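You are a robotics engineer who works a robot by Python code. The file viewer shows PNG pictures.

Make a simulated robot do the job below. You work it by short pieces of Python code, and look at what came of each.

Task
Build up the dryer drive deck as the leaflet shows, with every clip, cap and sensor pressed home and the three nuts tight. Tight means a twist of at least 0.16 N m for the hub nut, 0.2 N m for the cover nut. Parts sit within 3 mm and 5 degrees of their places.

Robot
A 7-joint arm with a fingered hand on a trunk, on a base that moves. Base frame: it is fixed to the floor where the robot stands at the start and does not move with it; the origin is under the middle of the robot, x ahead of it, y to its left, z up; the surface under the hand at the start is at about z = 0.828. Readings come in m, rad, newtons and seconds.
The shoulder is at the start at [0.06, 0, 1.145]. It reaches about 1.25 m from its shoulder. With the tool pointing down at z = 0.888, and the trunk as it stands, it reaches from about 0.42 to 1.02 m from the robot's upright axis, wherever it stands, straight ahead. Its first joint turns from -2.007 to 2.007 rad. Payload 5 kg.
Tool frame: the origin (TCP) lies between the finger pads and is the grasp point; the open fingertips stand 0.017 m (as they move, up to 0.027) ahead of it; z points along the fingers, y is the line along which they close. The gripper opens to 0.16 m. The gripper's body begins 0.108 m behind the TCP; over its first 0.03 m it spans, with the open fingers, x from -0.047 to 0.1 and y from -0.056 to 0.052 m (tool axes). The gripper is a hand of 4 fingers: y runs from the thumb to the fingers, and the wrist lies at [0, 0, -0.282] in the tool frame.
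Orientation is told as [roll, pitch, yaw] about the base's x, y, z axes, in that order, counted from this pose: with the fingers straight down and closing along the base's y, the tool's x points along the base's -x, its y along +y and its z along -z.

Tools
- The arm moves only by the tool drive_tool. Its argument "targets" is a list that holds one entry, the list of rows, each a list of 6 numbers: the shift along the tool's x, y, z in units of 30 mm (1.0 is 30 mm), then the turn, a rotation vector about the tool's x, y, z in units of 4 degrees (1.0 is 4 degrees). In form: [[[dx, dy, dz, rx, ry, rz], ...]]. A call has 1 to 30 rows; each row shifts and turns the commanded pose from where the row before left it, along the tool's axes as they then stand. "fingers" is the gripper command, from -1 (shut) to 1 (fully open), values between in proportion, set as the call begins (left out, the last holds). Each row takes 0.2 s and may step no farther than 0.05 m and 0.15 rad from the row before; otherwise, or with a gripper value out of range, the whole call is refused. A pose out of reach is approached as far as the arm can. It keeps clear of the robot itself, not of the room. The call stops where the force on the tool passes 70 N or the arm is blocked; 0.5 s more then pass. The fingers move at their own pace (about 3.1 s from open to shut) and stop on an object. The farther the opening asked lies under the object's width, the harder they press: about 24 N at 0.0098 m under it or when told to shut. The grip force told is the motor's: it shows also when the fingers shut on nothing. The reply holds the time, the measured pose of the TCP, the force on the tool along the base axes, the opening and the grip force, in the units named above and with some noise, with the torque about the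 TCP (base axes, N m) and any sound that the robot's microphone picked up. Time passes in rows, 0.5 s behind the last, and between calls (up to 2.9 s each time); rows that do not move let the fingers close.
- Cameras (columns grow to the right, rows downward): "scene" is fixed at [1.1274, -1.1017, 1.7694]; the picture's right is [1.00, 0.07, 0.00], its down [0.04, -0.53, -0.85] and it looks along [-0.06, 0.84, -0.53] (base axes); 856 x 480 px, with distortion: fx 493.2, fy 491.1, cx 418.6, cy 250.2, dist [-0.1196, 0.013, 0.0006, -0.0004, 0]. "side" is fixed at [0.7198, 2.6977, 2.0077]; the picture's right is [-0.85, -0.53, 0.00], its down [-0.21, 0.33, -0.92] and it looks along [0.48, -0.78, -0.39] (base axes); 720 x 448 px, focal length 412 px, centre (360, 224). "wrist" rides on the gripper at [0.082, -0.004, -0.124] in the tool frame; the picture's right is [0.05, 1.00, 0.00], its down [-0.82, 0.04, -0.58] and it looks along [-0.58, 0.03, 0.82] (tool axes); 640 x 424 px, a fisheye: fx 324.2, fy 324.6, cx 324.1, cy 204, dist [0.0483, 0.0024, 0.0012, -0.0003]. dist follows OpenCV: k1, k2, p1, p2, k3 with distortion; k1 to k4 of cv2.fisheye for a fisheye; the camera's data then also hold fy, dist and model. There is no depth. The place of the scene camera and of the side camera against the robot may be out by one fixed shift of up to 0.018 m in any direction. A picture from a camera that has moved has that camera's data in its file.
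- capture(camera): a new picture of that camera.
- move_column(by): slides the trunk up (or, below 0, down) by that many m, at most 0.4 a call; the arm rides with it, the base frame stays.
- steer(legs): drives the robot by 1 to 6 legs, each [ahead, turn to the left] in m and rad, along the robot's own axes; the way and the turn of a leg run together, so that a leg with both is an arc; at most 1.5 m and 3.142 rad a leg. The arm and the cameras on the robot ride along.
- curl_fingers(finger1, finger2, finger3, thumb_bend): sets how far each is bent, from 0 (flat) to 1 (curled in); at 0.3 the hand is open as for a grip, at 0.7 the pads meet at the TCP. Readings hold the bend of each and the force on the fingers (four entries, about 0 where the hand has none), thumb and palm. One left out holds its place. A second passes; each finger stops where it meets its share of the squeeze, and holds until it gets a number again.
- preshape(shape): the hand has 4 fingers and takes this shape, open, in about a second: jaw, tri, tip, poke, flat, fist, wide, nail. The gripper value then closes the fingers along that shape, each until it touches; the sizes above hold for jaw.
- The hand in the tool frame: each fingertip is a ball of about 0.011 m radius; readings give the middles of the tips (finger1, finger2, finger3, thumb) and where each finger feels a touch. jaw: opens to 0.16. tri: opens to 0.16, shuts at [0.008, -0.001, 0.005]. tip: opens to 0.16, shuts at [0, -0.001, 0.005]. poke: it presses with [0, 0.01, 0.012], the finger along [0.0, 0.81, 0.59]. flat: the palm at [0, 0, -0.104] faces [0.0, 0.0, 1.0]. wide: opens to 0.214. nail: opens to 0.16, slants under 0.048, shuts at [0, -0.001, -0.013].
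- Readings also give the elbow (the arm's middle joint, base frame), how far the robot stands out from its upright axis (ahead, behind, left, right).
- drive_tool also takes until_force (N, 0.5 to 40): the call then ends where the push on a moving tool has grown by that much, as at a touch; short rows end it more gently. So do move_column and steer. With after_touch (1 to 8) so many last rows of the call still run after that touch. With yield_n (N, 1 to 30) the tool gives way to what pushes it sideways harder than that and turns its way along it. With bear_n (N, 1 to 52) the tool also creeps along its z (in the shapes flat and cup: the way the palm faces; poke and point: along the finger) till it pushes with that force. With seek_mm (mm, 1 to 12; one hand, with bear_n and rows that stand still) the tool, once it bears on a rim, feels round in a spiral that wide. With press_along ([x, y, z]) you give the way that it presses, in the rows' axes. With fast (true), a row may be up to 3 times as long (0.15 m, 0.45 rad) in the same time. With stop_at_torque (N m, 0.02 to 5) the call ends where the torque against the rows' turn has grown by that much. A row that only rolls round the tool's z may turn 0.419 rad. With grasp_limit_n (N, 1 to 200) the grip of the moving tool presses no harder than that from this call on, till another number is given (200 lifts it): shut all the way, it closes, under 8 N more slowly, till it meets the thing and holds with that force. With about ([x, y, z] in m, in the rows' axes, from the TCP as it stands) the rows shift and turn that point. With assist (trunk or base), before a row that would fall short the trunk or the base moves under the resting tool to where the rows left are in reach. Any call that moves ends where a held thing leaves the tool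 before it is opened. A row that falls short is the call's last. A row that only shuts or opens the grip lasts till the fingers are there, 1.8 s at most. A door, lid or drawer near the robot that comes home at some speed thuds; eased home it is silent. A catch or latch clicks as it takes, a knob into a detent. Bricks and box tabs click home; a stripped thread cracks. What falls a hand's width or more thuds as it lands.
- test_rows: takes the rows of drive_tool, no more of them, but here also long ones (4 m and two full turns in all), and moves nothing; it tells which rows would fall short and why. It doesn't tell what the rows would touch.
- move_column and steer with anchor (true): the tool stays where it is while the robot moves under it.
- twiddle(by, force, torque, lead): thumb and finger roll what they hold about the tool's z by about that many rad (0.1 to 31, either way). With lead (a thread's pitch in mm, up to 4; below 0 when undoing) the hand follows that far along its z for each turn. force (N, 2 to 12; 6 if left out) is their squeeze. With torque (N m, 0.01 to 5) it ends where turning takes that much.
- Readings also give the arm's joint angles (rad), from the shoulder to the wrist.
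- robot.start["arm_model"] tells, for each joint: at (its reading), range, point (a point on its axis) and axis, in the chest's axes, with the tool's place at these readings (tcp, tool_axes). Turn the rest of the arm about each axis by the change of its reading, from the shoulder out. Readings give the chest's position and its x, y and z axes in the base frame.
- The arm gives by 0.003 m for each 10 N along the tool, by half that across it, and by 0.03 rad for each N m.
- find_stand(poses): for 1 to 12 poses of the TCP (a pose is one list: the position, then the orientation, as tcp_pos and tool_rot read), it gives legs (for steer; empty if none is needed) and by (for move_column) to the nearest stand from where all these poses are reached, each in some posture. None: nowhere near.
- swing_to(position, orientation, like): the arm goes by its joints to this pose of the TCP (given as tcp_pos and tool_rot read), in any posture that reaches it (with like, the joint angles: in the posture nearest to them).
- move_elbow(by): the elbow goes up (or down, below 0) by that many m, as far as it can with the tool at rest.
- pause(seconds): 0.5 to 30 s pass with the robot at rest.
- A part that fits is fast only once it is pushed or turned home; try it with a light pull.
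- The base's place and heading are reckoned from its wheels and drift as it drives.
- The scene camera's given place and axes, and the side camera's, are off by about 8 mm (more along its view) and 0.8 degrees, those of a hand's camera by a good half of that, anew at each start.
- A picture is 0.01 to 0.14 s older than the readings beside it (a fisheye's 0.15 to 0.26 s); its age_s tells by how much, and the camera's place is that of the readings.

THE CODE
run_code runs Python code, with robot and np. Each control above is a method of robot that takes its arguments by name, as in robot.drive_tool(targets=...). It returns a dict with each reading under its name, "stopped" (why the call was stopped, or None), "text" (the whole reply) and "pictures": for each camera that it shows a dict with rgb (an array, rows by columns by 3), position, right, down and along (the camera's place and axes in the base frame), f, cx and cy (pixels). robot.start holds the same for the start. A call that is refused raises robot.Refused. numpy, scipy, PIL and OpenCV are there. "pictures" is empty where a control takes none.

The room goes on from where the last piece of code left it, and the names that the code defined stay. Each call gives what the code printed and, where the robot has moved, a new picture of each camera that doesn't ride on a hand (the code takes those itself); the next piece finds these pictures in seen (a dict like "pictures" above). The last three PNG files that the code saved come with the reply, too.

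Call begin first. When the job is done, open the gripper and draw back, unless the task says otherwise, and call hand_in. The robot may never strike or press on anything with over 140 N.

Request:
begin()

```text
The code runs in /workdir/runs/start0.
time_s: 0.0
tcp_pos: [0.6342, -0.2723, 1.131]
tool_rot: [0.001, -0.002, -0.001]
ft_force: [-0.9, 0.2, -0.1]
ft_torque: [0.0, 0.02, 0.05]
width: 0.1603
grasp_force: 0.1
shape: jaw
bend: [0.3, 0.3, 0.3, 0.3]
finger forces: [0.1, 0.0, 0.0, 0.0, 0.1, 0.0]
fingertips: [[0.0298, 0.0899, 0.0076], [0.0002, 0.0901, 0.007], [-0.0294, 0.0907, 0.0072], [-0.0007, -0.0927, 0.0035]]
joint angles: [0.771, 0.375, 0.417, 1.73, -0.169, 1.073, -1.871]
elbow: [0.2277, -0.1424, 1.5949]
trunk travel left (down, up): [-0.5, 0.49]
robot x, y, heading: [-0.0001, 0.0001, -0.001]
stands out: [0.694, 0.31, 0.35, 0.381]
chest position: [-0.0007, -0.0006, 1.1448]
chest axes: [[1.0, 0.0, -0.0001], [0.0, 1.0, 0.0001], [0.0001, -0.0001, 1.0]]
at 0 s; pictures: scene, side
```

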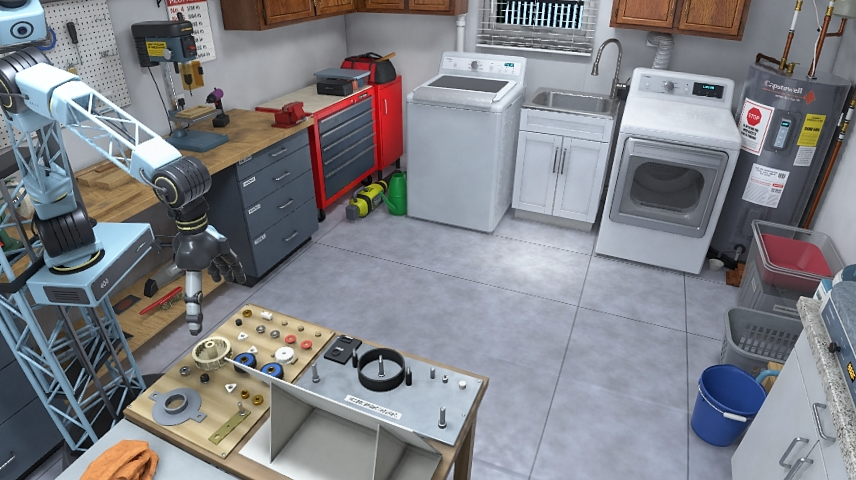

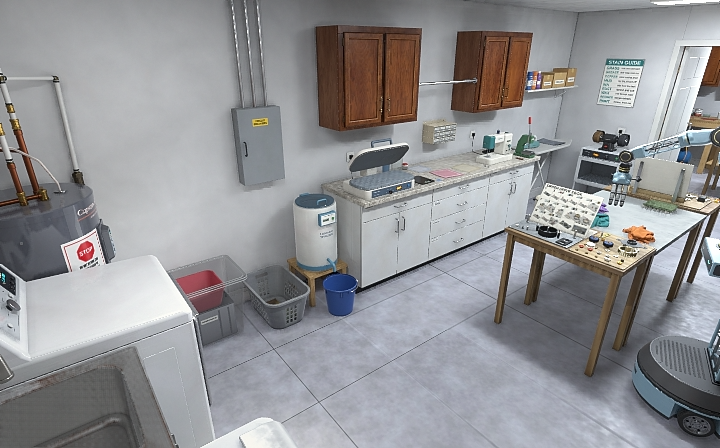

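```python
import numpy as np, cv2, json
from PIL import Image
print(robot.start.keys())
for k,v in robot.start.items():
    if k not in('pictures','text'): print(k,v)
for c,p in robot.start['pictures'].items():
    print(c,{k:(v if k!='rgb' else v.shape) for k,v in p.items()})
r=robot.capture(camera='wrist')
p=r['pictures']['wrist']
print({k:(v if k!='rgb' else v.shape) for k,v in p.items()})
Image.fromarray(p['rgb']).save('w.png')
s=robot.start['pictures']['scene']['rgb']
Image.fromarray(s[280:480,100:520]).resize((1680,800),Image.LANCZOS).save('s.png')
s=robot.start['pictures']['side']['rgb']
Image.fromarray(s[160:300,490:700]).resize((1260,840),Image.LANCZOS).save('s2.png')
```

```text
dict_keys(['stopped', 'text', 'time_s', 'tcp_pos', 'tool_rot', 'ft_force', 'ft_torque', 'width', 'grasp_force', 'shape', 'bend', 'finger forces', 'fingertips', 'joint angles', 'elbow', 'trunk travel left (down, up)', 'robot x, y, heading', 'stands out', 'chest position', 'chest axes', 'pictures', 'arm_model'])
stopped None
time_s 0.0
tcp_pos [0.6342, -0.2723, 1.131]
tool_rot [0.001, -0.002, -0.001]
ft_force [-0.9, 0.2, -0.1]
ft_torque [0.0, 0.02, 0.05]
width 0.1603
grasp_force 0.1
shape jaw
bend [0.3, 0.3, 0.3, 0.3]
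finger forces [0.1, 0.0, 0.0, 0.0, 0.1, 0.0]
fingertips [[0.0298, 0.0899, 0.0076], [0.0002, 0.0901, 0.007], [-0.0294, 0.0907, 0.0072], [-0.0007, -0.0927, 0.0035]]
joint angles [0.771, 0.375, 0.417, 1.73, -0.169, 1.073, -1.871]
elbow [0.2277, -0.1424, 1.5949]
trunk travel left (down, up) [-0.5, 0.49]
robot x, y, heading [-0.0001, 0.0001, -0.001]
stands out [0.694, 0.31, 0.35, 0.381]
chest position [-0.0007, -0.0006, 1.1448]
chest axes [[1.0, 0.0, -0.0001], [0.0, 1.0, 0.0001], [0.0001, -0.0001, 1.0]]
arm_model {'at': [0.77178, 0.37472, 0.41731, 1.72927, -0.1686, 1.07285, -1.87047], 'range': [[-1.95477, 1.95477], [-0.31416, 2.70526], [-2.56563, 2.56563], [0.03491, 2.56563], [-2.86234, 2.86234], [-2.00713, 2.00713], [-3.00197, 3.00197]], 'point': [[0.0599, 0.0001, -0.0999], [0.0599, 0.0001, 0.0001], [0.0992, -0.0382, 0.1394], [0.2294, -0.1405, 0.4502], [0.3705, -0.1916, 0.4172], [0.6336, -0.2727, 0.2677], [0.6337, -0.2726, 0.1977]], 'axis': [[0.0001, -0.0001, -1.0], [0.6975, 0.7166, 0.0], [0.2623, -0.2553, 0.9306], [0.3673, 0.9182, 0.1483], [0.8398, -0.2589, -0.4773], [0.2951, 0.9555, 0.0009], [0.0006, 0.0008, -1.0]], 'slides': [False, False, False, False, False, False, False], 'tcp': [0.6338, -0.2725, -0.014], 'tool_axes': [[-1.0, -0.0001, -0.0006], [-0.0001, 1.0, 0.0008], [0.0006, 0.0008, -1.0]]}
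scene {'position': array([ 1.1274, -1.1017,  1.7694]), 'right': array([0.9978, 0.0656, 0.    ]), 'down': array([ 0.0351, -0.5334, -0.8451]), 'along': array([-0.0554,  0.8433, -0.5346]), 'f': 493.2, 'cx': 418.6, 'cy': 250.2, 'fy': 491.1, 'dist': array([-0.1196,  0.013 ,  0.0006, -0.0004,  0.    ]), 'model': 'radial', 'age_s': 0.05, 'rgb': (480, 856, 3)}
wrist {'position': array([ 0.5527, -0.2773,  1.2537]), 'right': array([-5.280e-02,  9.986e-01, -2.000e-04]), 'down': array([0.815 , 0.0433, 0.5778]), 'along': array([ 0.5771,  0.0303, -0.8162]), 'f': 324.2, 'cx': 324.1, 'cy': 204.0, 'fy': 324.6, 'dist': array([ 0.0483,  0.0024,  0.0012, -0.0003]), 'model': 'fisheye', 'age_s': 0.187, 'rgb': (424, 640, 3)}
side {'position': array([0.7198, 2.6977, 2.0077]), 'right': array([-0.8511, -0.525 ,  0.    ]), 'down': array([-0.2064,  0.3346, -0.9195]), 'along': array([ 0.4827, -0.7826, -0.3931]), 'f': 411.9, 'cx': 360.0, 'cy': 224.0, 'age_s': 0.086, 'rgb': (448, 720, 3)}
{'position': array([ 0.5527, -0.2773,  1.2537]), 'right': array([-5.280e-02,  9.986e-01, -2.000e-04]), 'down': array([0.815 , 0.0433, 0.5778]), 'along': array([ 0.5771,  0.0303, -0.8162]), 'f': 324.2, 'cx': 324.1, 'cy': 204.0, 'fy': 324.6, 'dist': array([ 0.0483,  0.0024,  0.0012, -0.0003]), 'model': 'fisheye', 'age_s': 0.187, 'rgb': (424, 640, 3)}
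at 0 s; pictures: w.png, s.png, s2.png
```

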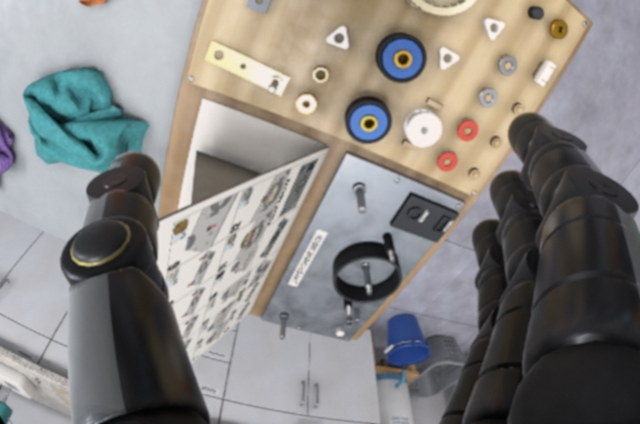

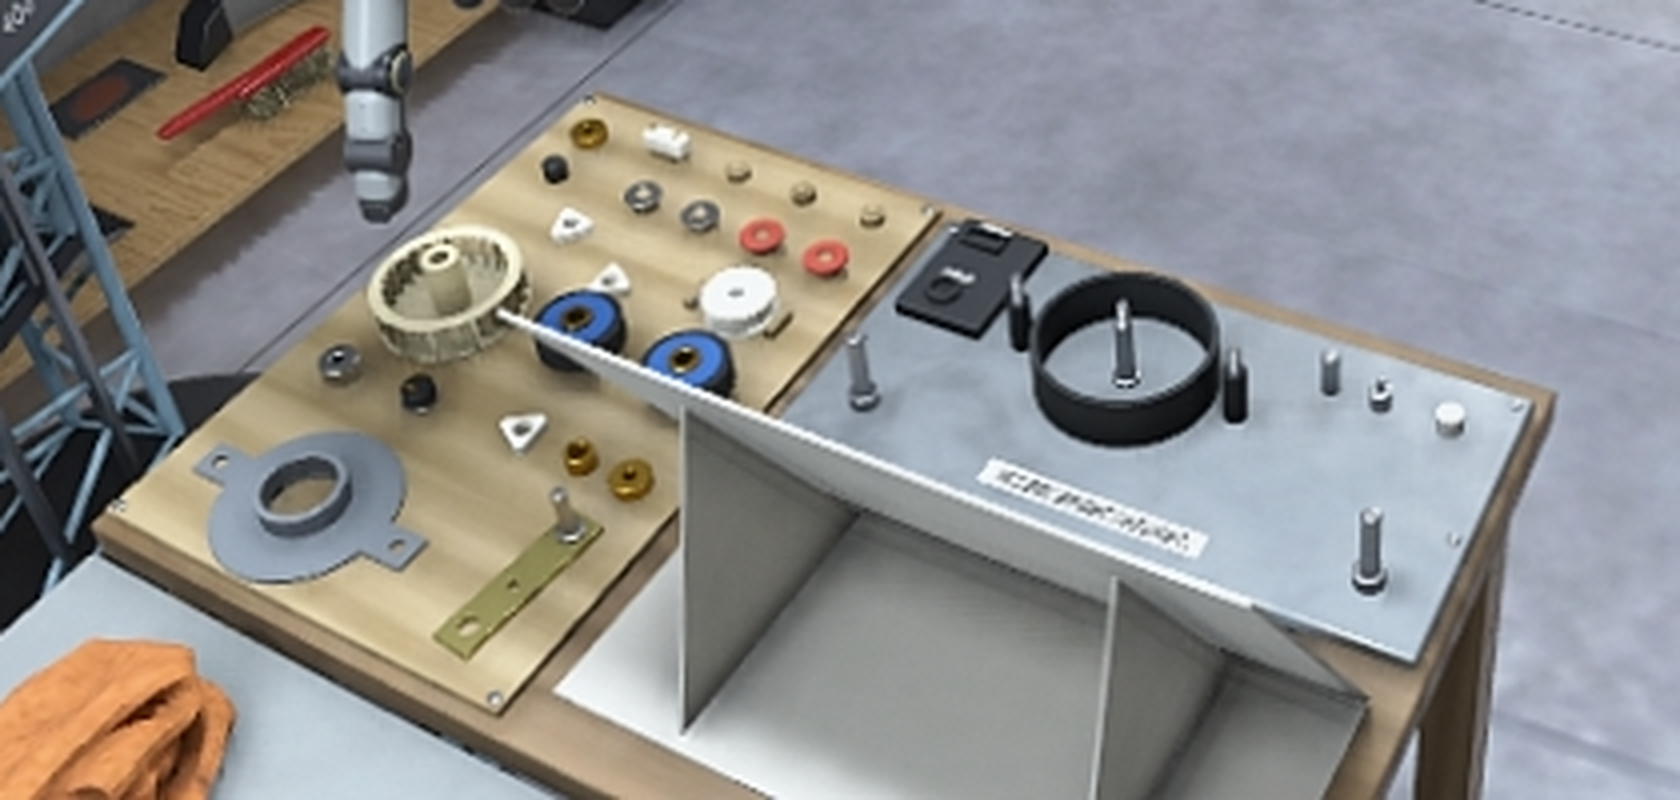

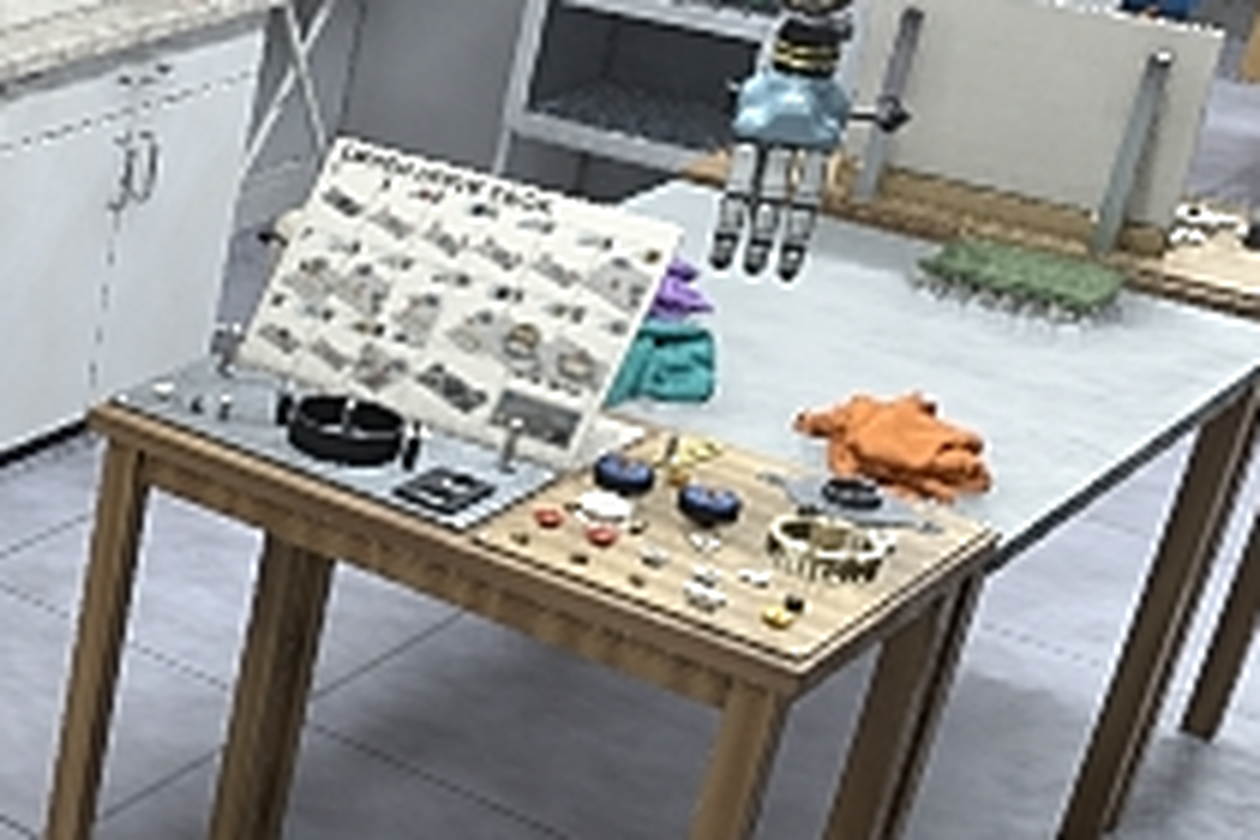

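```python
import numpy as np, cv2, pickle, time
from scipy.spatial.transform import Rotation as Rot
from PIL import Image, ImageDraw
np.set_printoptions(precision=4,suppress=True,linewidth=160)
R0=np.diag([-1.,1,-1])
def Rm(rpy): return Rot.from_euler('xyz',rpy).as_matrix()@R0
def rpy_of(R): return Rot.from_matrix(R@R0.T).as_euler('xyz')
def camR(p): return np.array([p['right'],p['down'],p['along']]).T
def Kof(p): return np.array([[p['f'],0,p['cx']],[0,p.get('fy',p['f']),p['cy']],[0,0,1.]])
def ray_c(p,uv):
    uv=np.array(uv,float).reshape(-1,1,2)
    if p.get('model')=='fisheye':
        x=(uv[:,0,0]-p['cx'])/p['f']; y=(uv[:,0,1]-p['cy'])/p['fy']
        td=np.hypot(x,y)+1e-12; th=td.copy(); k=p['dist']
        for _ in range(12):
            f=th*(1+k[0]*th**2+k[1]*th**4+k[2]*th**6+k[3]*th**8)-td
            th-=f/(1+3*k[0]*th**2+5*k[1]*th**4+7*k[2]*th**6+9*k[3]*th**8)
        d=np.c_[np.sin(th)*x/td,np.sin(th)*y/td,np.cos(th)]
    else:
        n=cv2.undistortPoints(uv,Kof(p),np.array(p.get('dist',np.zeros(5))))[:,0]
        d=np.c_[n,np.ones(len(n))]; d/=np.linalg.norm(d,axis=1)[:,None]
    return d
def ray(p,uv): return ray_c(p,uv)@camR(p).T
def proj_c(p,c):
    if p.get('model')=='fisheye':
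        r=np.hypot(c[:,0],c[:,1])+1e-12; th=np.arctan2(r,c[:,2]); k=p['dist']
        td=th*(1+k[0]*th**2+k[1]*th**4+k[2]*th**6+k[3]*th**8)
        return np.c_[p['cx']+p['f']*td*c[:,0]/r,p['cy']+p['fy']*td*c[:,1]/r]
    return cv2.projectPoints(c,np.zeros(3),np.zeros(3),Kof(p),np.array(p.get('dist',np.zeros(5))))[0][:,0]
def proj(p,X):
    X=np.array(X,float).reshape(-1,3)
    return proj_c(p,(X-p['position'])@camR(p))
def onz(p,uv,z):
    d=ray(p,uv); t=(z-p['position'][2])/d[:,2]
    return p['position']+d*t[:,None]
def tri(obs):
    A=np.zeros((3,3));b=np.zeros(3)
    for p,uv in obs:
        d=ray(p,uv)[0];M=np.eye(3)-np.outer(d,d);A+=M;b+=M@p['position']
    X=np.linalg.solve(A,b)
    return X,[proj(p,X)[0]-np.array(uv) for p,uv in obs]
S0=robot.start['pictures']['scene'];D0=robot.start['pictures']['side'];W0=p
for n,uv in dict(t1=(598,95),t2=(1555,393),t3=(95,527),b2=(940,207),b4=(500,712),d3=(1410,660)).items():
    print(n,onz(S0,(100+uv[0]/4,280+uv[1]/4),0.828))
print(tri([(S0,(100+500/4,280+313/4)),(D0,(490+682/6,160+222/6)),(W0,(329,148))]))
print(tri([(S0,(100+1253/4,280+603/4)),(D0,(490+338/6,160+138/6))]))
print(tri([(S0,(100+1366/4,280+697/4)),(D0,(490+228/6,160+362/6))]))
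print(tri([(S0,(100+590/4,280+100/4)),(W0,(585,23))]))
print(tri([(S0,(100+928/4,280+212/4)),(W0,(472,192))]))
print(tri([(S0,(100+495/4,280+698/4)),(W0,(191,77))]))
```

```text
t1 [[0.5296 0.0395 0.828 ]]
t2 [[ 1.2484 -0.2163  0.828 ]]
t3 [[ 0.3598 -0.4031  0.828 ]]
b2 [[ 0.8213 -0.0667  0.828 ]]
b4 [[ 0.6624 -0.4985  0.828 ]]
d3 [[ 1.1583 -0.4226  0.828 ]]
(array([ 0.6703, -0.3298,  1.054 ]), [array([  8.4799, -27.6443]), array([3.3715, 7.9397]), array([-86.0134,  25.8162])])
(array([ 1.0853, -0.5734,  1.0713]), [array([0.9816, 0.006 ]), array([0.2442, 0.017 ])])
(array([ 1.1422, -0.4297,  0.8032]), [array([ 3.3174, -0.2666]), array([1.036 , 0.2252])])
(array([0.5042, 0.1029, 0.7938]), [array([ 3.3051, -5.5064]), array([-10.2893,  -8.511 ])])
(array([ 0.8114, -0.0284,  0.8123]), [array([ 2.8841, -6.1314]), array([-8.5135, -7.8649])])
(array([ 0.6512, -0.4688,  0.8027]), [array([ 3.9182, -1.4469]), array([-3.8183, -4.674 ])])
at 0 s; pictures: none, as the robot has not moved
```

```python
def ortho(p,c,ax,ay,w,h,res):
    # image with columns along ax, rows along ay, centre c
    nx,ny=int(w/res),int(h/res)
    a=(np.arange(nx)-nx/2)*res;b=(np.arange(ny)-ny/2)*res
    A,B=np.meshgrid(a,b)
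    X=np.array(c)+A.reshape(-1,1)*np.array(ax)+B.reshape(-1,1)*np.array(ay)
    uv=proj(p,X).astype(np.float32).reshape(ny,nx,2)
    return cv2.remap(p['rgb'],uv[...,0],uv[...,1],cv2.INTER_CUBIC)
im=ortho(S0,[0.8,1,0],[1,0,0],[0,-1,0],4,4,0.005)
I=Image.fromarray(im);d=ImageDraw.Draw(I)
for x in np.arange(-1,2.9,0.5):
    for y in np.arange(-1,3,0.5):
        u,v=400+(x-.8)/.005,400-(y-1)/.005
        d.ellipse([u-2,v-2,u+2,v+2],fill='red');d.text((u,v),f'{x:.1f},{y:.1f}',fill='yellow')
I.save('a.png')
```

```text
at 0 s; pictures: a.png
```

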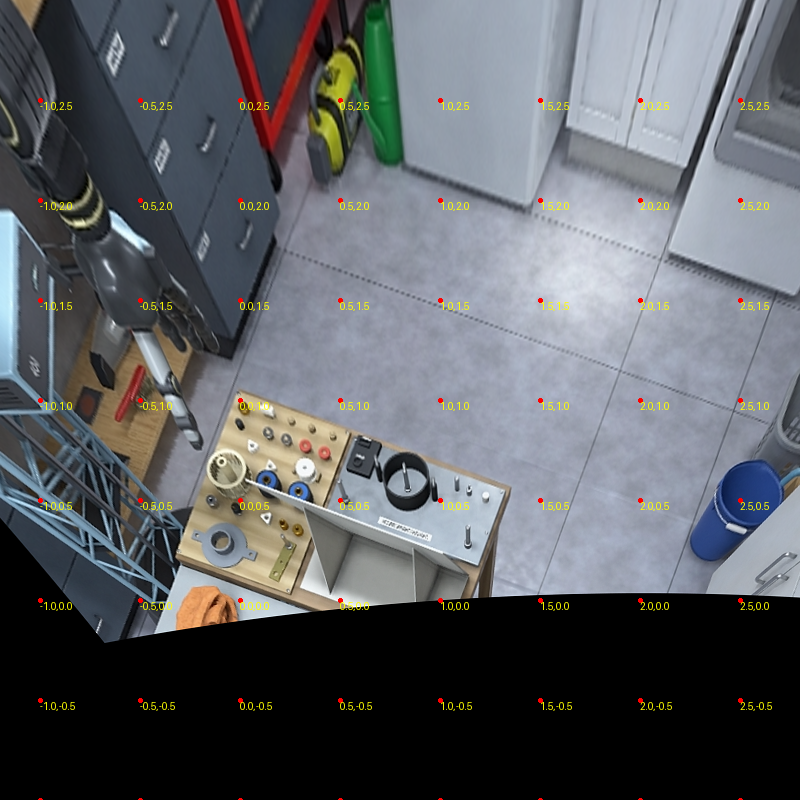

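```python
L=robot.start
def upd(r):
    global L
    if 'tcp_pos' in r: L=r
    return r
def pose(): return np.array(L['tcp_pos']),Rm(L['tool_rot'])
def show(r=None):
    r=r or L
    print('t',r['time_s'],'pos',r['tcp_pos'],'rot',r['tool_rot'],'F',r['ft_force'],'T',r['ft_torque'],'w',r['width'],'g',r['grasp_force'],'stop',r['stopped'])
def mkrows(p0,Ra,p1,Rb,step=0.03,rstep=0.12,nmin=1):
    rv=Rot.from_matrix(Ra.T@Rb).as_rotvec()
    n=int(max(nmin,np.ceil(np.linalg.norm(p1-p0)/step),np.ceil(np.linalg.norm(rv)/rstep)))
    rows=[];R=Ra.copy()
    for i in range(n):
        d=R.T@(p1-p0)/n
        rows.append(list(map(float,np.r_[d/0.03,rv/n/np.radians(4)])))
        R=R@Rot.from_rotvec(rv/n).as_matrix()
    return rows
def drive(rows,**k):
    return upd(robot.drive_tool(targets=[rows],**k))
def goto(p1=None,Rb=None,step=0.03,rstep=0.12,**k):
    p0,Ra=pose()
    p1=p0 if p1 is None else np.array(p1,float); Rb=Ra if Rb is None else Rb
    rows=mkrows(p0,Ra,p1,Rb,step,rstep)
    for i in range(0,len(rows),30):
        r=drive(rows[i:i+30],**k)
        if r['stopped']: print('STOP',r['stopped']);break
    return r
goto([0.6,-0.1,1.27]);show()
r=upd(robot.steer(legs=[[0,np.radians(69)],[0.82,0]]));print(r['text'])
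```

```text
t 2.1 pos [0.5999, -0.0991, 1.2705] rot [-0.003, -0.002, 0.0] F [-0.6, 0.0, 0.3] T [0.0, 0.03, -0.03] w 0.1603 g 0.1 stop None
time_s: 9.5
tcp_pos: [0.6017, 1.2778, 1.2698]
tool_rot: [0.0, 0.002, 1.2]
ft_force: [0.5, 0.0, 0.3]
ft_torque: [0.02, 0.04, 0.0]
width: 0.1603
grasp_force: 0.0
shape: jaw
bend: [0.3, 0.3, 0.3, 0.3]
finger forces: [0.1, 0.0, 0.0, 0.0, 0.0, 0.0]
fingertips: [[0.03, 0.0898, 0.0057], [0.0003, 0.0899, 0.0063], [-0.0304, 0.0893, 0.0054], [-0.0007, -0.0927, 0.0035]]
joint angles: [0.641, 0.115, 0.503, 1.747, -0.058, 1.293, -1.695]
elbow: [0.3847, 0.8783, 1.6357]
trunk travel left (down, up): [-0.5, 0.49]
robot x, y, heading: [0.2898, 0.7554, 1.199]
stands out: [0.651, 0.31, 0.35, 0.35]
chest position: [0.2922, 0.7541, 1.1454]
chest axes: [[0.3634, 0.9317, -0.0005], [-0.9317, 0.3634, -0.0001], [0.0001, 0.0005, 1.0]]
at 10 s; pictures: scene, side
```

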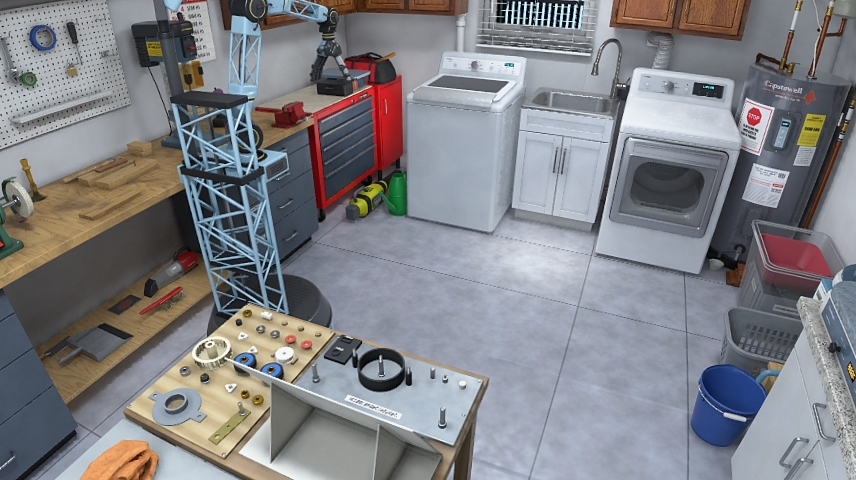

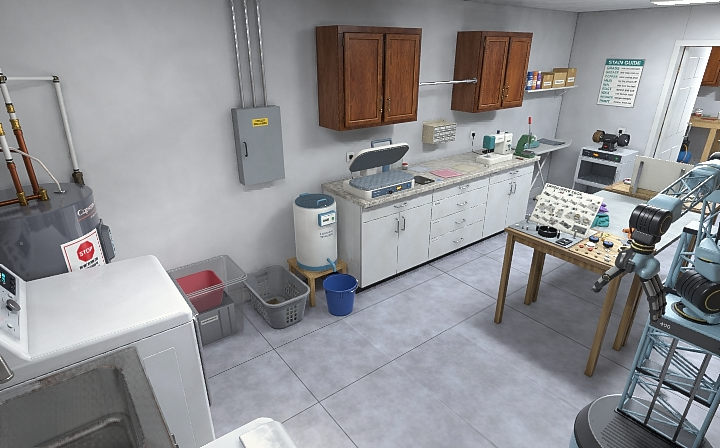

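```python
r=upd(robot.steer(legs=[[0,np.radians(-19.6)-1.199],[0.82,0],[0,-np.pi/2],[0.09,0]]));print(r['text'])
PICS=[]
def cap(name=None,settle=0):
    if settle: upd(robot.pause(seconds=settle))
    r=robot.capture(camera='wrist');p=r['pictures']['wrist']
    upd(r)
    p['tcp']=np.array(L['tcp_pos']);p['R']=Rm(L['tool_rot']);p['tips']=np.array(L['fingertips']);p['id']=len(PICS)
    PICS.append(p)
    if name: Image.fromarray(p['rgb']).resize((1280,848),Image.LANCZOS).save(name)
    return p
p=cap('w.png',0.5)
print(robot.capture(camera='wrist').keys())
```

```text
time_s: 22.9
tcp_pos: [0.7712, -0.1443, 1.2702]
tool_rot: [0.001, 0.0, -1.842]
ft_force: [-0.5, 0.0, 0.3]
ft_torque: [-0.04, -0.04, 0.01]
width: 0.1603
grasp_force: 0.0
shape: jaw
bend: [0.3, 0.3, 0.3, 0.3]
finger forces: [0.0, 0.0, 0.0, 0.1, 0.0, 0.0]
fingertips: [[0.03, 0.0898, 0.0057], [0.0003, 0.0899, 0.0063], [-0.0304, 0.0893, 0.0054], [-0.0007, -0.0927, 0.0035]]
joint angles: [0.639, 0.115, 0.503, 1.749, -0.056, 1.293, -1.695]
elbow: [0.9499, 0.2761, 1.6355]
trunk travel left (down, up): [-0.5, 0.49]
robot x, y, heading: [1.0264, 0.41, -1.838]
stands out: [0.65, 0.31, 0.35, 0.35]
chest position: [1.0267, 0.4078, 1.1451]
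chest axes: [[-0.2682, -0.9634, 0.0002], [0.9634, -0.2682, 0.0], [0.0001, 0.0002, 1.0]]
dict_keys(['stopped', 'text', 'taken', 'pictures'])
at 23 s; pictures: scene, side, w.png
```

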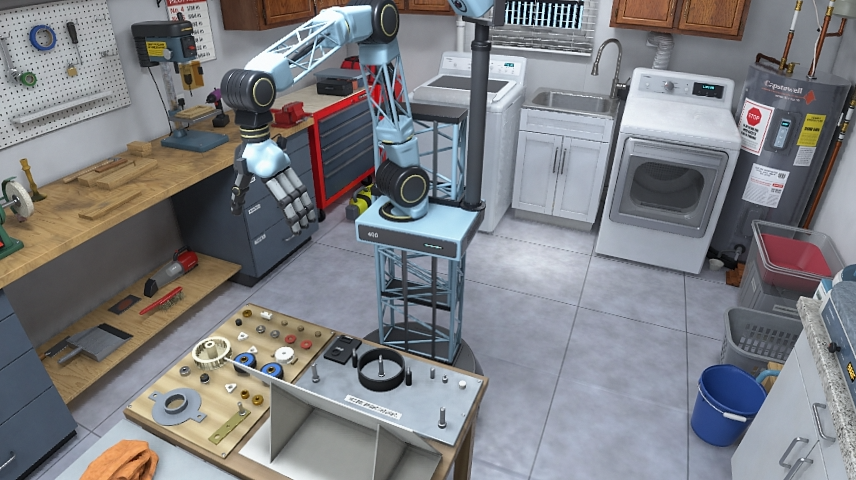

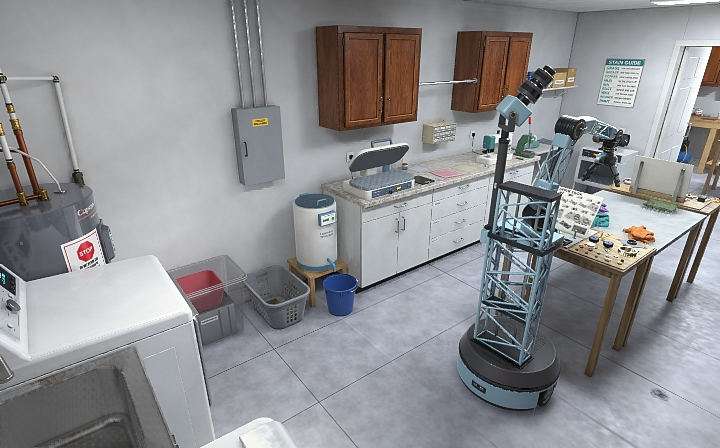

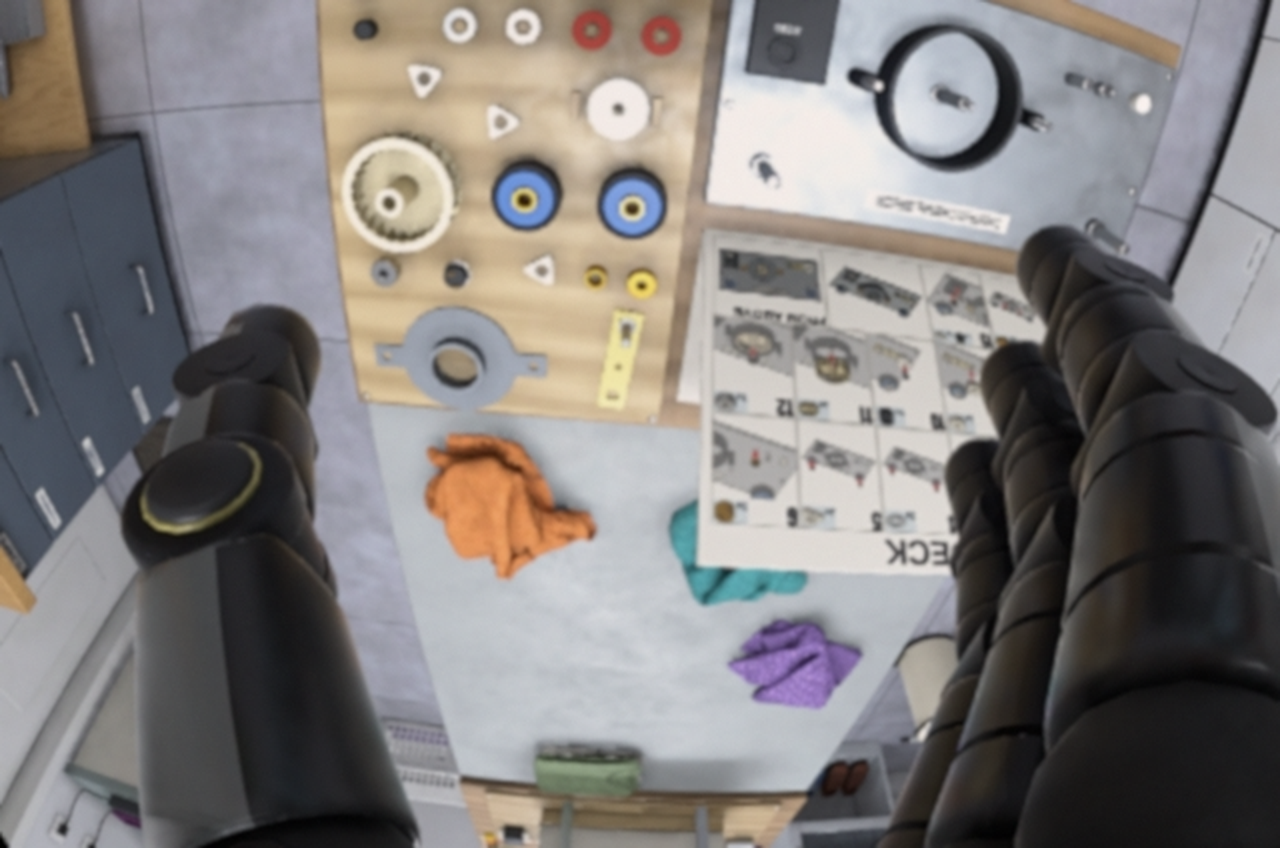

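```python
PSI=np.radians(-109.6);A_=Rot.from_euler('z',PSI).as_matrix();O_=np.array([0.82,-0.065,0])
def b2w(x): return (np.array(x)-O_)@A_
def w2b(x): return np.array(x)@A_.T+O_
def pose(): return b2w(L['tcp_pos']),A_.T@Rm(L['tool_rot'])
def towork(p):
    q=dict(p);q['position']=b2w(p['position'])
    for k in('right','down','along'): q[k]=np.array(p[k])@A_
    return q
def show(r=None):
    r=r or L
    print('t',r['time_s'],'pos',b2w(r['tcp_pos']),'rpy',np.degrees(rpy_of(A_.T@Rm(r['tool_rot']))).round(1),'F',(np.array(r['ft_force'])@A_).round(1),'T',(np.array(r['ft_torque'])@A_).round(2),'w',r['width'],'g',r['grasp_force'],'stop',r['stopped'])
def RD(roll=0,pitch=0,yaw=0): return Rm(np.radians([roll,pitch,yaw]))
PICS=[]
def cap(name=None,settle=0.5):
    if settle: upd(robot.pause(seconds=settle))
    r=robot.capture(camera='wrist');p=towork(r['pictures']['wrist'])
    p['tcp'],p['R']=pose();p['tips']=np.array(L['fingertips']);p['id']=len(PICS);p['q']=L['joint angles']
    PICS.append(p)
    if name: Image.fromarray(p['rgb']).resize((1280,848),Image.LANCZOS).save(name)
    return p
p=cap();show()
goto([0.08,0.2,1.15],RD(0,-10,0));show()
p=cap('w.png')
upd(robot.preshape(shape='wide'))
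goto([0.1,0.2,1.02],RD(0,-15,0));show()
p=cap('w2.png')
print(L['text'])
```

```text
t 23.9 pos [ 0.0911 -0.0194  1.2699] rpy [0.1 0.  4.1] F [-0.1  1.  -0.2] T [ 0.02 -0.02  0.02] w 0.1603 g 0.0 stop None
t 26.2 pos [0.0785 0.1986 1.1488] rpy [-0.  -9.8 -0.1] F [ 0.5 -0.2  0.4] T [ 0.04 -0.02 -0.03] w 0.1603 g 0.0 stop None
t 29.0 pos [0.1002 0.2003 1.0226] rpy [ -0.2 -15.1   0.1] F [-0.6  0.5  0.5] T [-0.01  0.01  0.02] w 0.2143 g 0.0 stop None
time_s: 29.5
tcp_pos: [0.9749, -0.2268, 1.0222]
tool_rot: [-0.004, -0.264, -1.912]
ft_force: [-0.1, 0.2, 0.0]
mean force: [-0.03, 0.28, 0.5]
ft_torque: [-0.02, -0.01, 0.02]
width: 0.2143
grasp_force: 0.0
shape: wide
bend: [0.08, 0.08, 0.08, 0.0]
finger forces: [0.0, 0.0, 0.1, 0.0, 0.0, 0.0]
fingertips: [[0.0291, 0.1188, -0.0115], [0.0003, 0.1188, -0.0122], [-0.0295, 0.1198, -0.0118], [-0.0003, -0.1192, -0.0163]]
joint angles: [0.218, 0.304, 0.532, 2.162, -0.508, 0.52, -0.808]
elbow: [0.9447, 0.1799, 1.6093]
trunk travel left (down, up): [-0.5, 0.49]
robot x, y, heading: [1.0265, 0.4103, -1.838]
stands out: [0.673, 0.31, 0.35, 0.35]
chest position: [1.0275, 0.4078, 1.144]
chest axes: [[-0.2681, -0.9634, -0.0001], [0.9634, -0.2681, -0.0001], [0.0001, -0.0002, 1.0]]
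at 29 s; pictures: scene, side, w.png, w2.png
```

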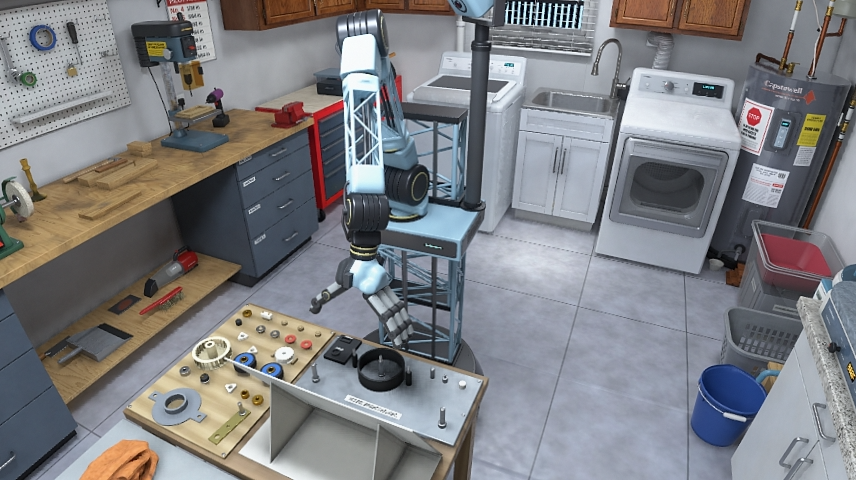

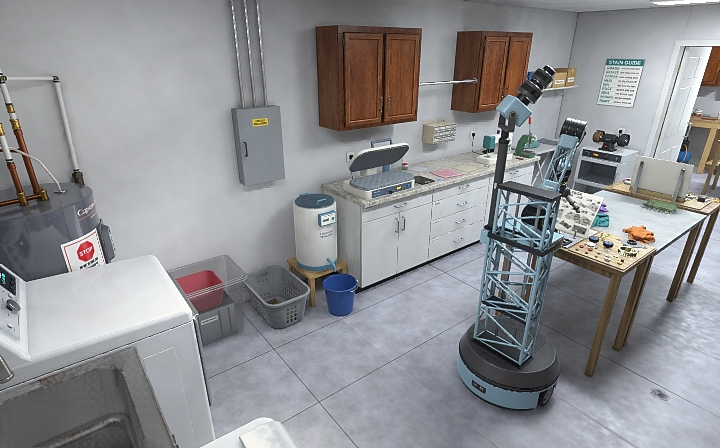

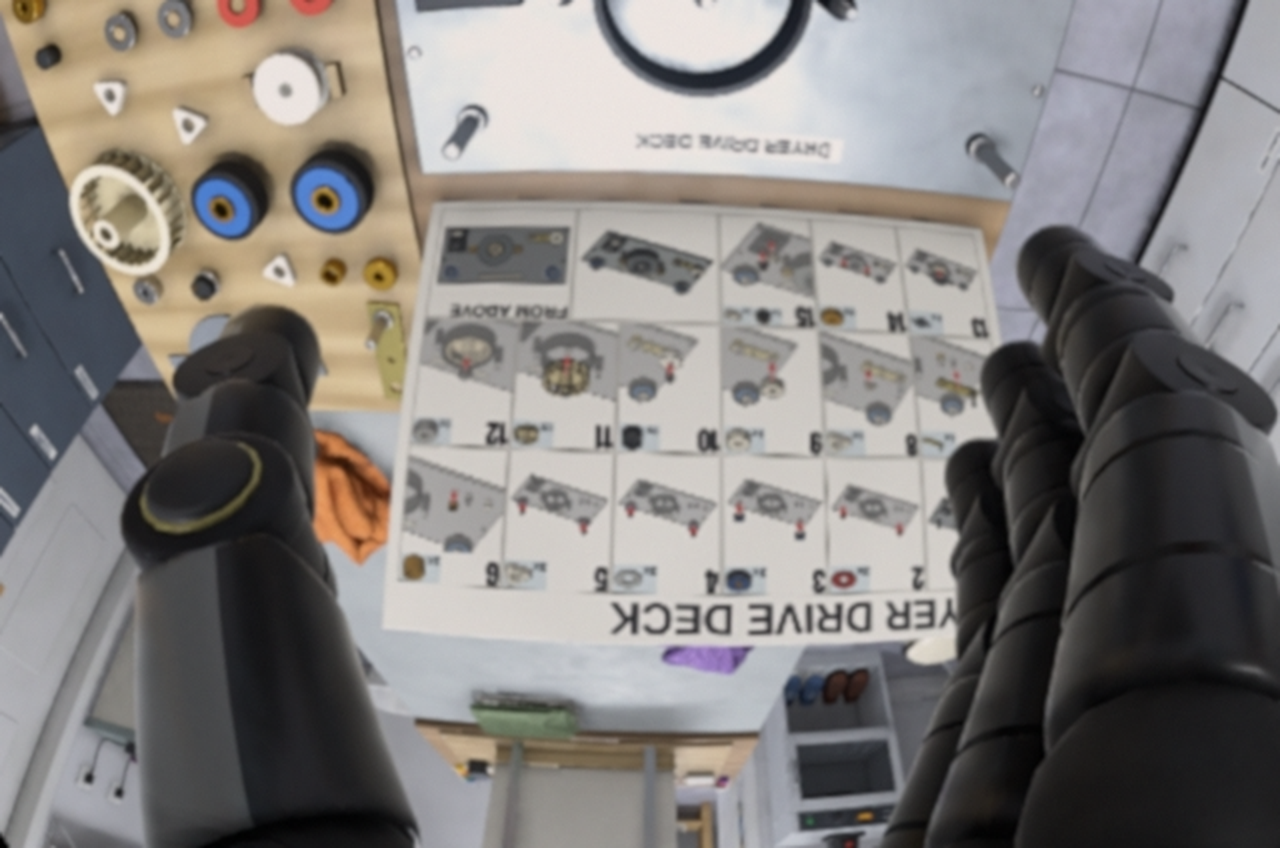

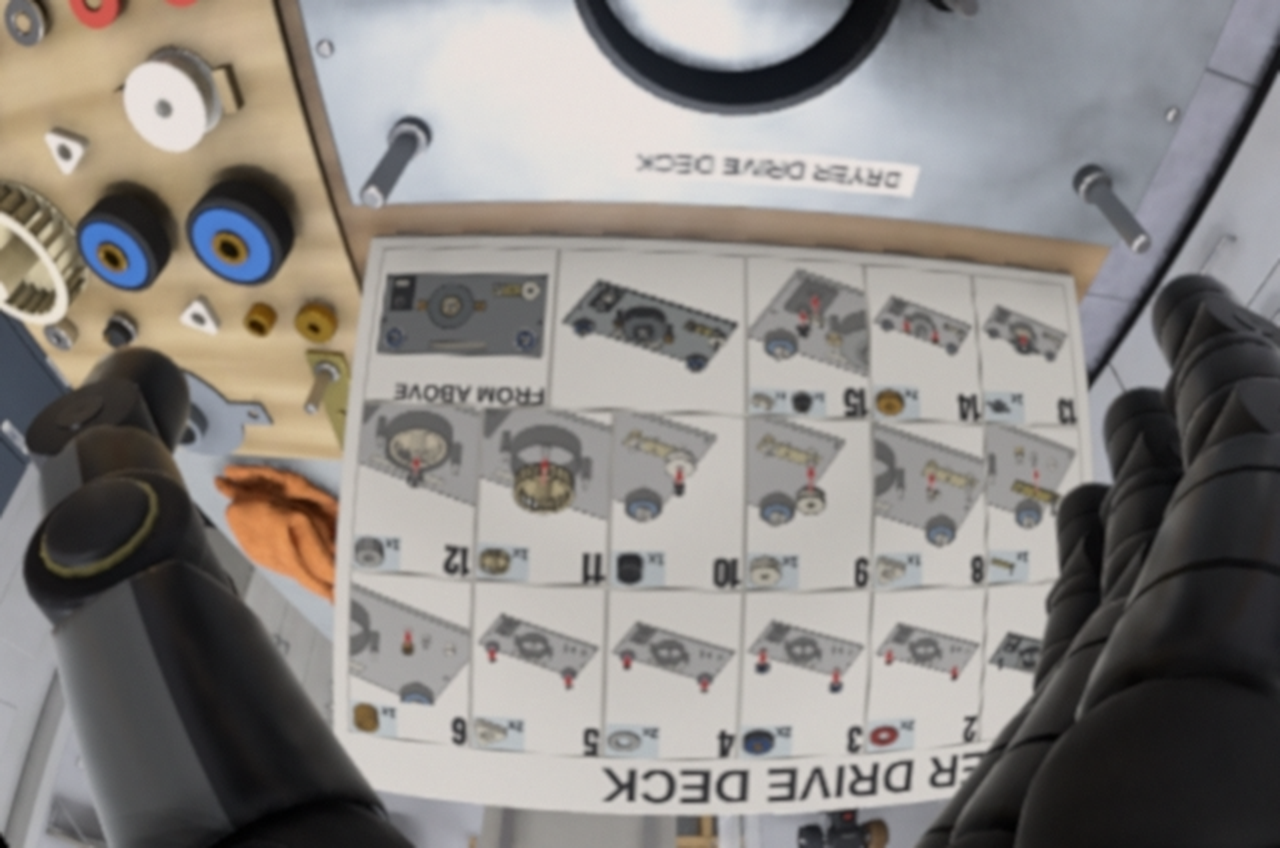

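```python
def h(u,v): return ((u+.5)/2-.5,(v+.5)/2-.5)
P0,P1,P2=PICS[:3]
for n,o in dict(BR=[(P0,h(706,230)),(P1,h(434,203)),(P2,h(371,238))],BL=[(P1,h(980,228)),(P2,h(1072,275))],TR=[(P0,h(698,566)),(P1,h(384,628))],
  K=[(P0,h(886,564)),(P1,h(612,632)),(P2,h(603,799))],n9=[(P1,h(816,443)),(P2,h(861,571))],n12=[(P0,h(785,408)),(P1,h(496,434)),(P2,h(457,560))],
  sR=[(P0,h(729,104)),(P1,h(414,52)),(P2,h(324,48))],sL=[(P0,h(1132,191)),(P1,h(1038,90)),(P2,h(1172,115))],
  pul=[(P0,h(618,109)),(P1,h(286,90)),(P2,h(163,107))],postR=[(P0,h(772,183)),(P1,h(451,152)),(P2,h(373,198))],postL=[(P1,h(1012,183)),(P2,h(1140,243))]).items():
    X,e=tri(o);print(n,X,np.round(e,1).tolist())
```

```text
BR [0.1981 0.0448 0.8333] [[-0.6, -1.3], [0.5, -0.0], [0.7, 1.9]]
BL [0.1903 0.4628 0.8303] [[0.4, -0.5], [-0.6, 0.6]]
TR [0.3481 0.0465 1.0926] [[-0.5, -0.9], [0.5, 1.0]]
K [0.3437 0.1897 1.0852] [[-0.6, -0.6], [0.5, 0.4], [0.3, 0.5]]
n9 [0.2822 0.3174 0.979 ] [[0.4, -0.2], [-0.5, 0.2]]
n12 [0.2835 0.1112 0.9811] [[-0.7, -0.8], [0.9, 0.1], [0.0, 1.1]]
sR [0.0834 0.0463 0.8375] [[-0.2, -0.7], [0.4, 0.0], [0.0, 1.2]]
sL [0.0727 0.4667 0.8374] [[-0.3, -0.8], [0.6, 0.3], [-0.2, 1.1]]
pul [ 0.0979 -0.0439  0.8518] [[-0.2, -0.5], [0.1, -0.3], [0.4, 1.2]]
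postR [0.1317 0.0822 0.8946] [[-0.4, -0.8], [0.8, 0.1], [-0.1, 1.3]]
postL [0.1231 0.4356 0.8914] [[0.6, -0.9], [-1.0, 1.1]]
at 29 s; pictures: none, as the robot has not moved
```

```python
LO=np.array([0.1975,0.045,0.833]);Ly=np.array([-0.018,1,0]);Ls=np.array([0.5,0.009,0.866])
def avgcap(n=4):
    p=cap()
    acc=p['rgb'].astype(np.float32)
    for i in range(n-1): acc+=robot.capture(camera='wrist')['pictures']['wrist']['rgb']
    p['rgb']=(acc/n).round().astype(np.uint8);return p
def sharp(im,s=2,a=1.0):
    f=im.astype(np.float32);return np.clip(f+a*(f-cv2.GaussianBlur(f,(0,0),s)),0,255).astype(np.uint8)
LP=[]
for y in (0.115,0.255,0.395):
    goto([0.185,y,0.965],RD(0,0,0));show()
    LP.append(avgcap())
for i,(p,y) in enumerate(zip(LP,(0.07,0.21,0.35))):
    im=ortho(p,LO+Ly*y+Ls*0.14,-Ly,-Ls,0.2,0.29,0.0002)
    Image.fromarray(sharp(im,4,1.2)).save(f'l{i}.png')
```

```text
t 31.0 pos [0.1851 0.1123 0.9655] rpy [0.1 0.  0.1] F [0.3 0.2 0.2] T [-0.03  0.02 -0.02] w 0.2143 g 0.0 stop None
t 33.0 pos [0.1842 0.2579 0.9634] rpy [-0.2  0.1 -0.1] F [-1.2 -0.3 -0.5] T [ 0.03 -0.01 -0.03] w 0.2143 g 0.1 stop None
t 34.9 pos [0.187  0.3944 0.9656] rpy [-0.1 -0.2 -0.2] F [ 0.4  1.  -0.7] T [-0.03  0.01  0.01] w 0.2143 g 0.0 stop None
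at 35 s; pictures: scene, side, l0.png, l1.png, l2.png
```

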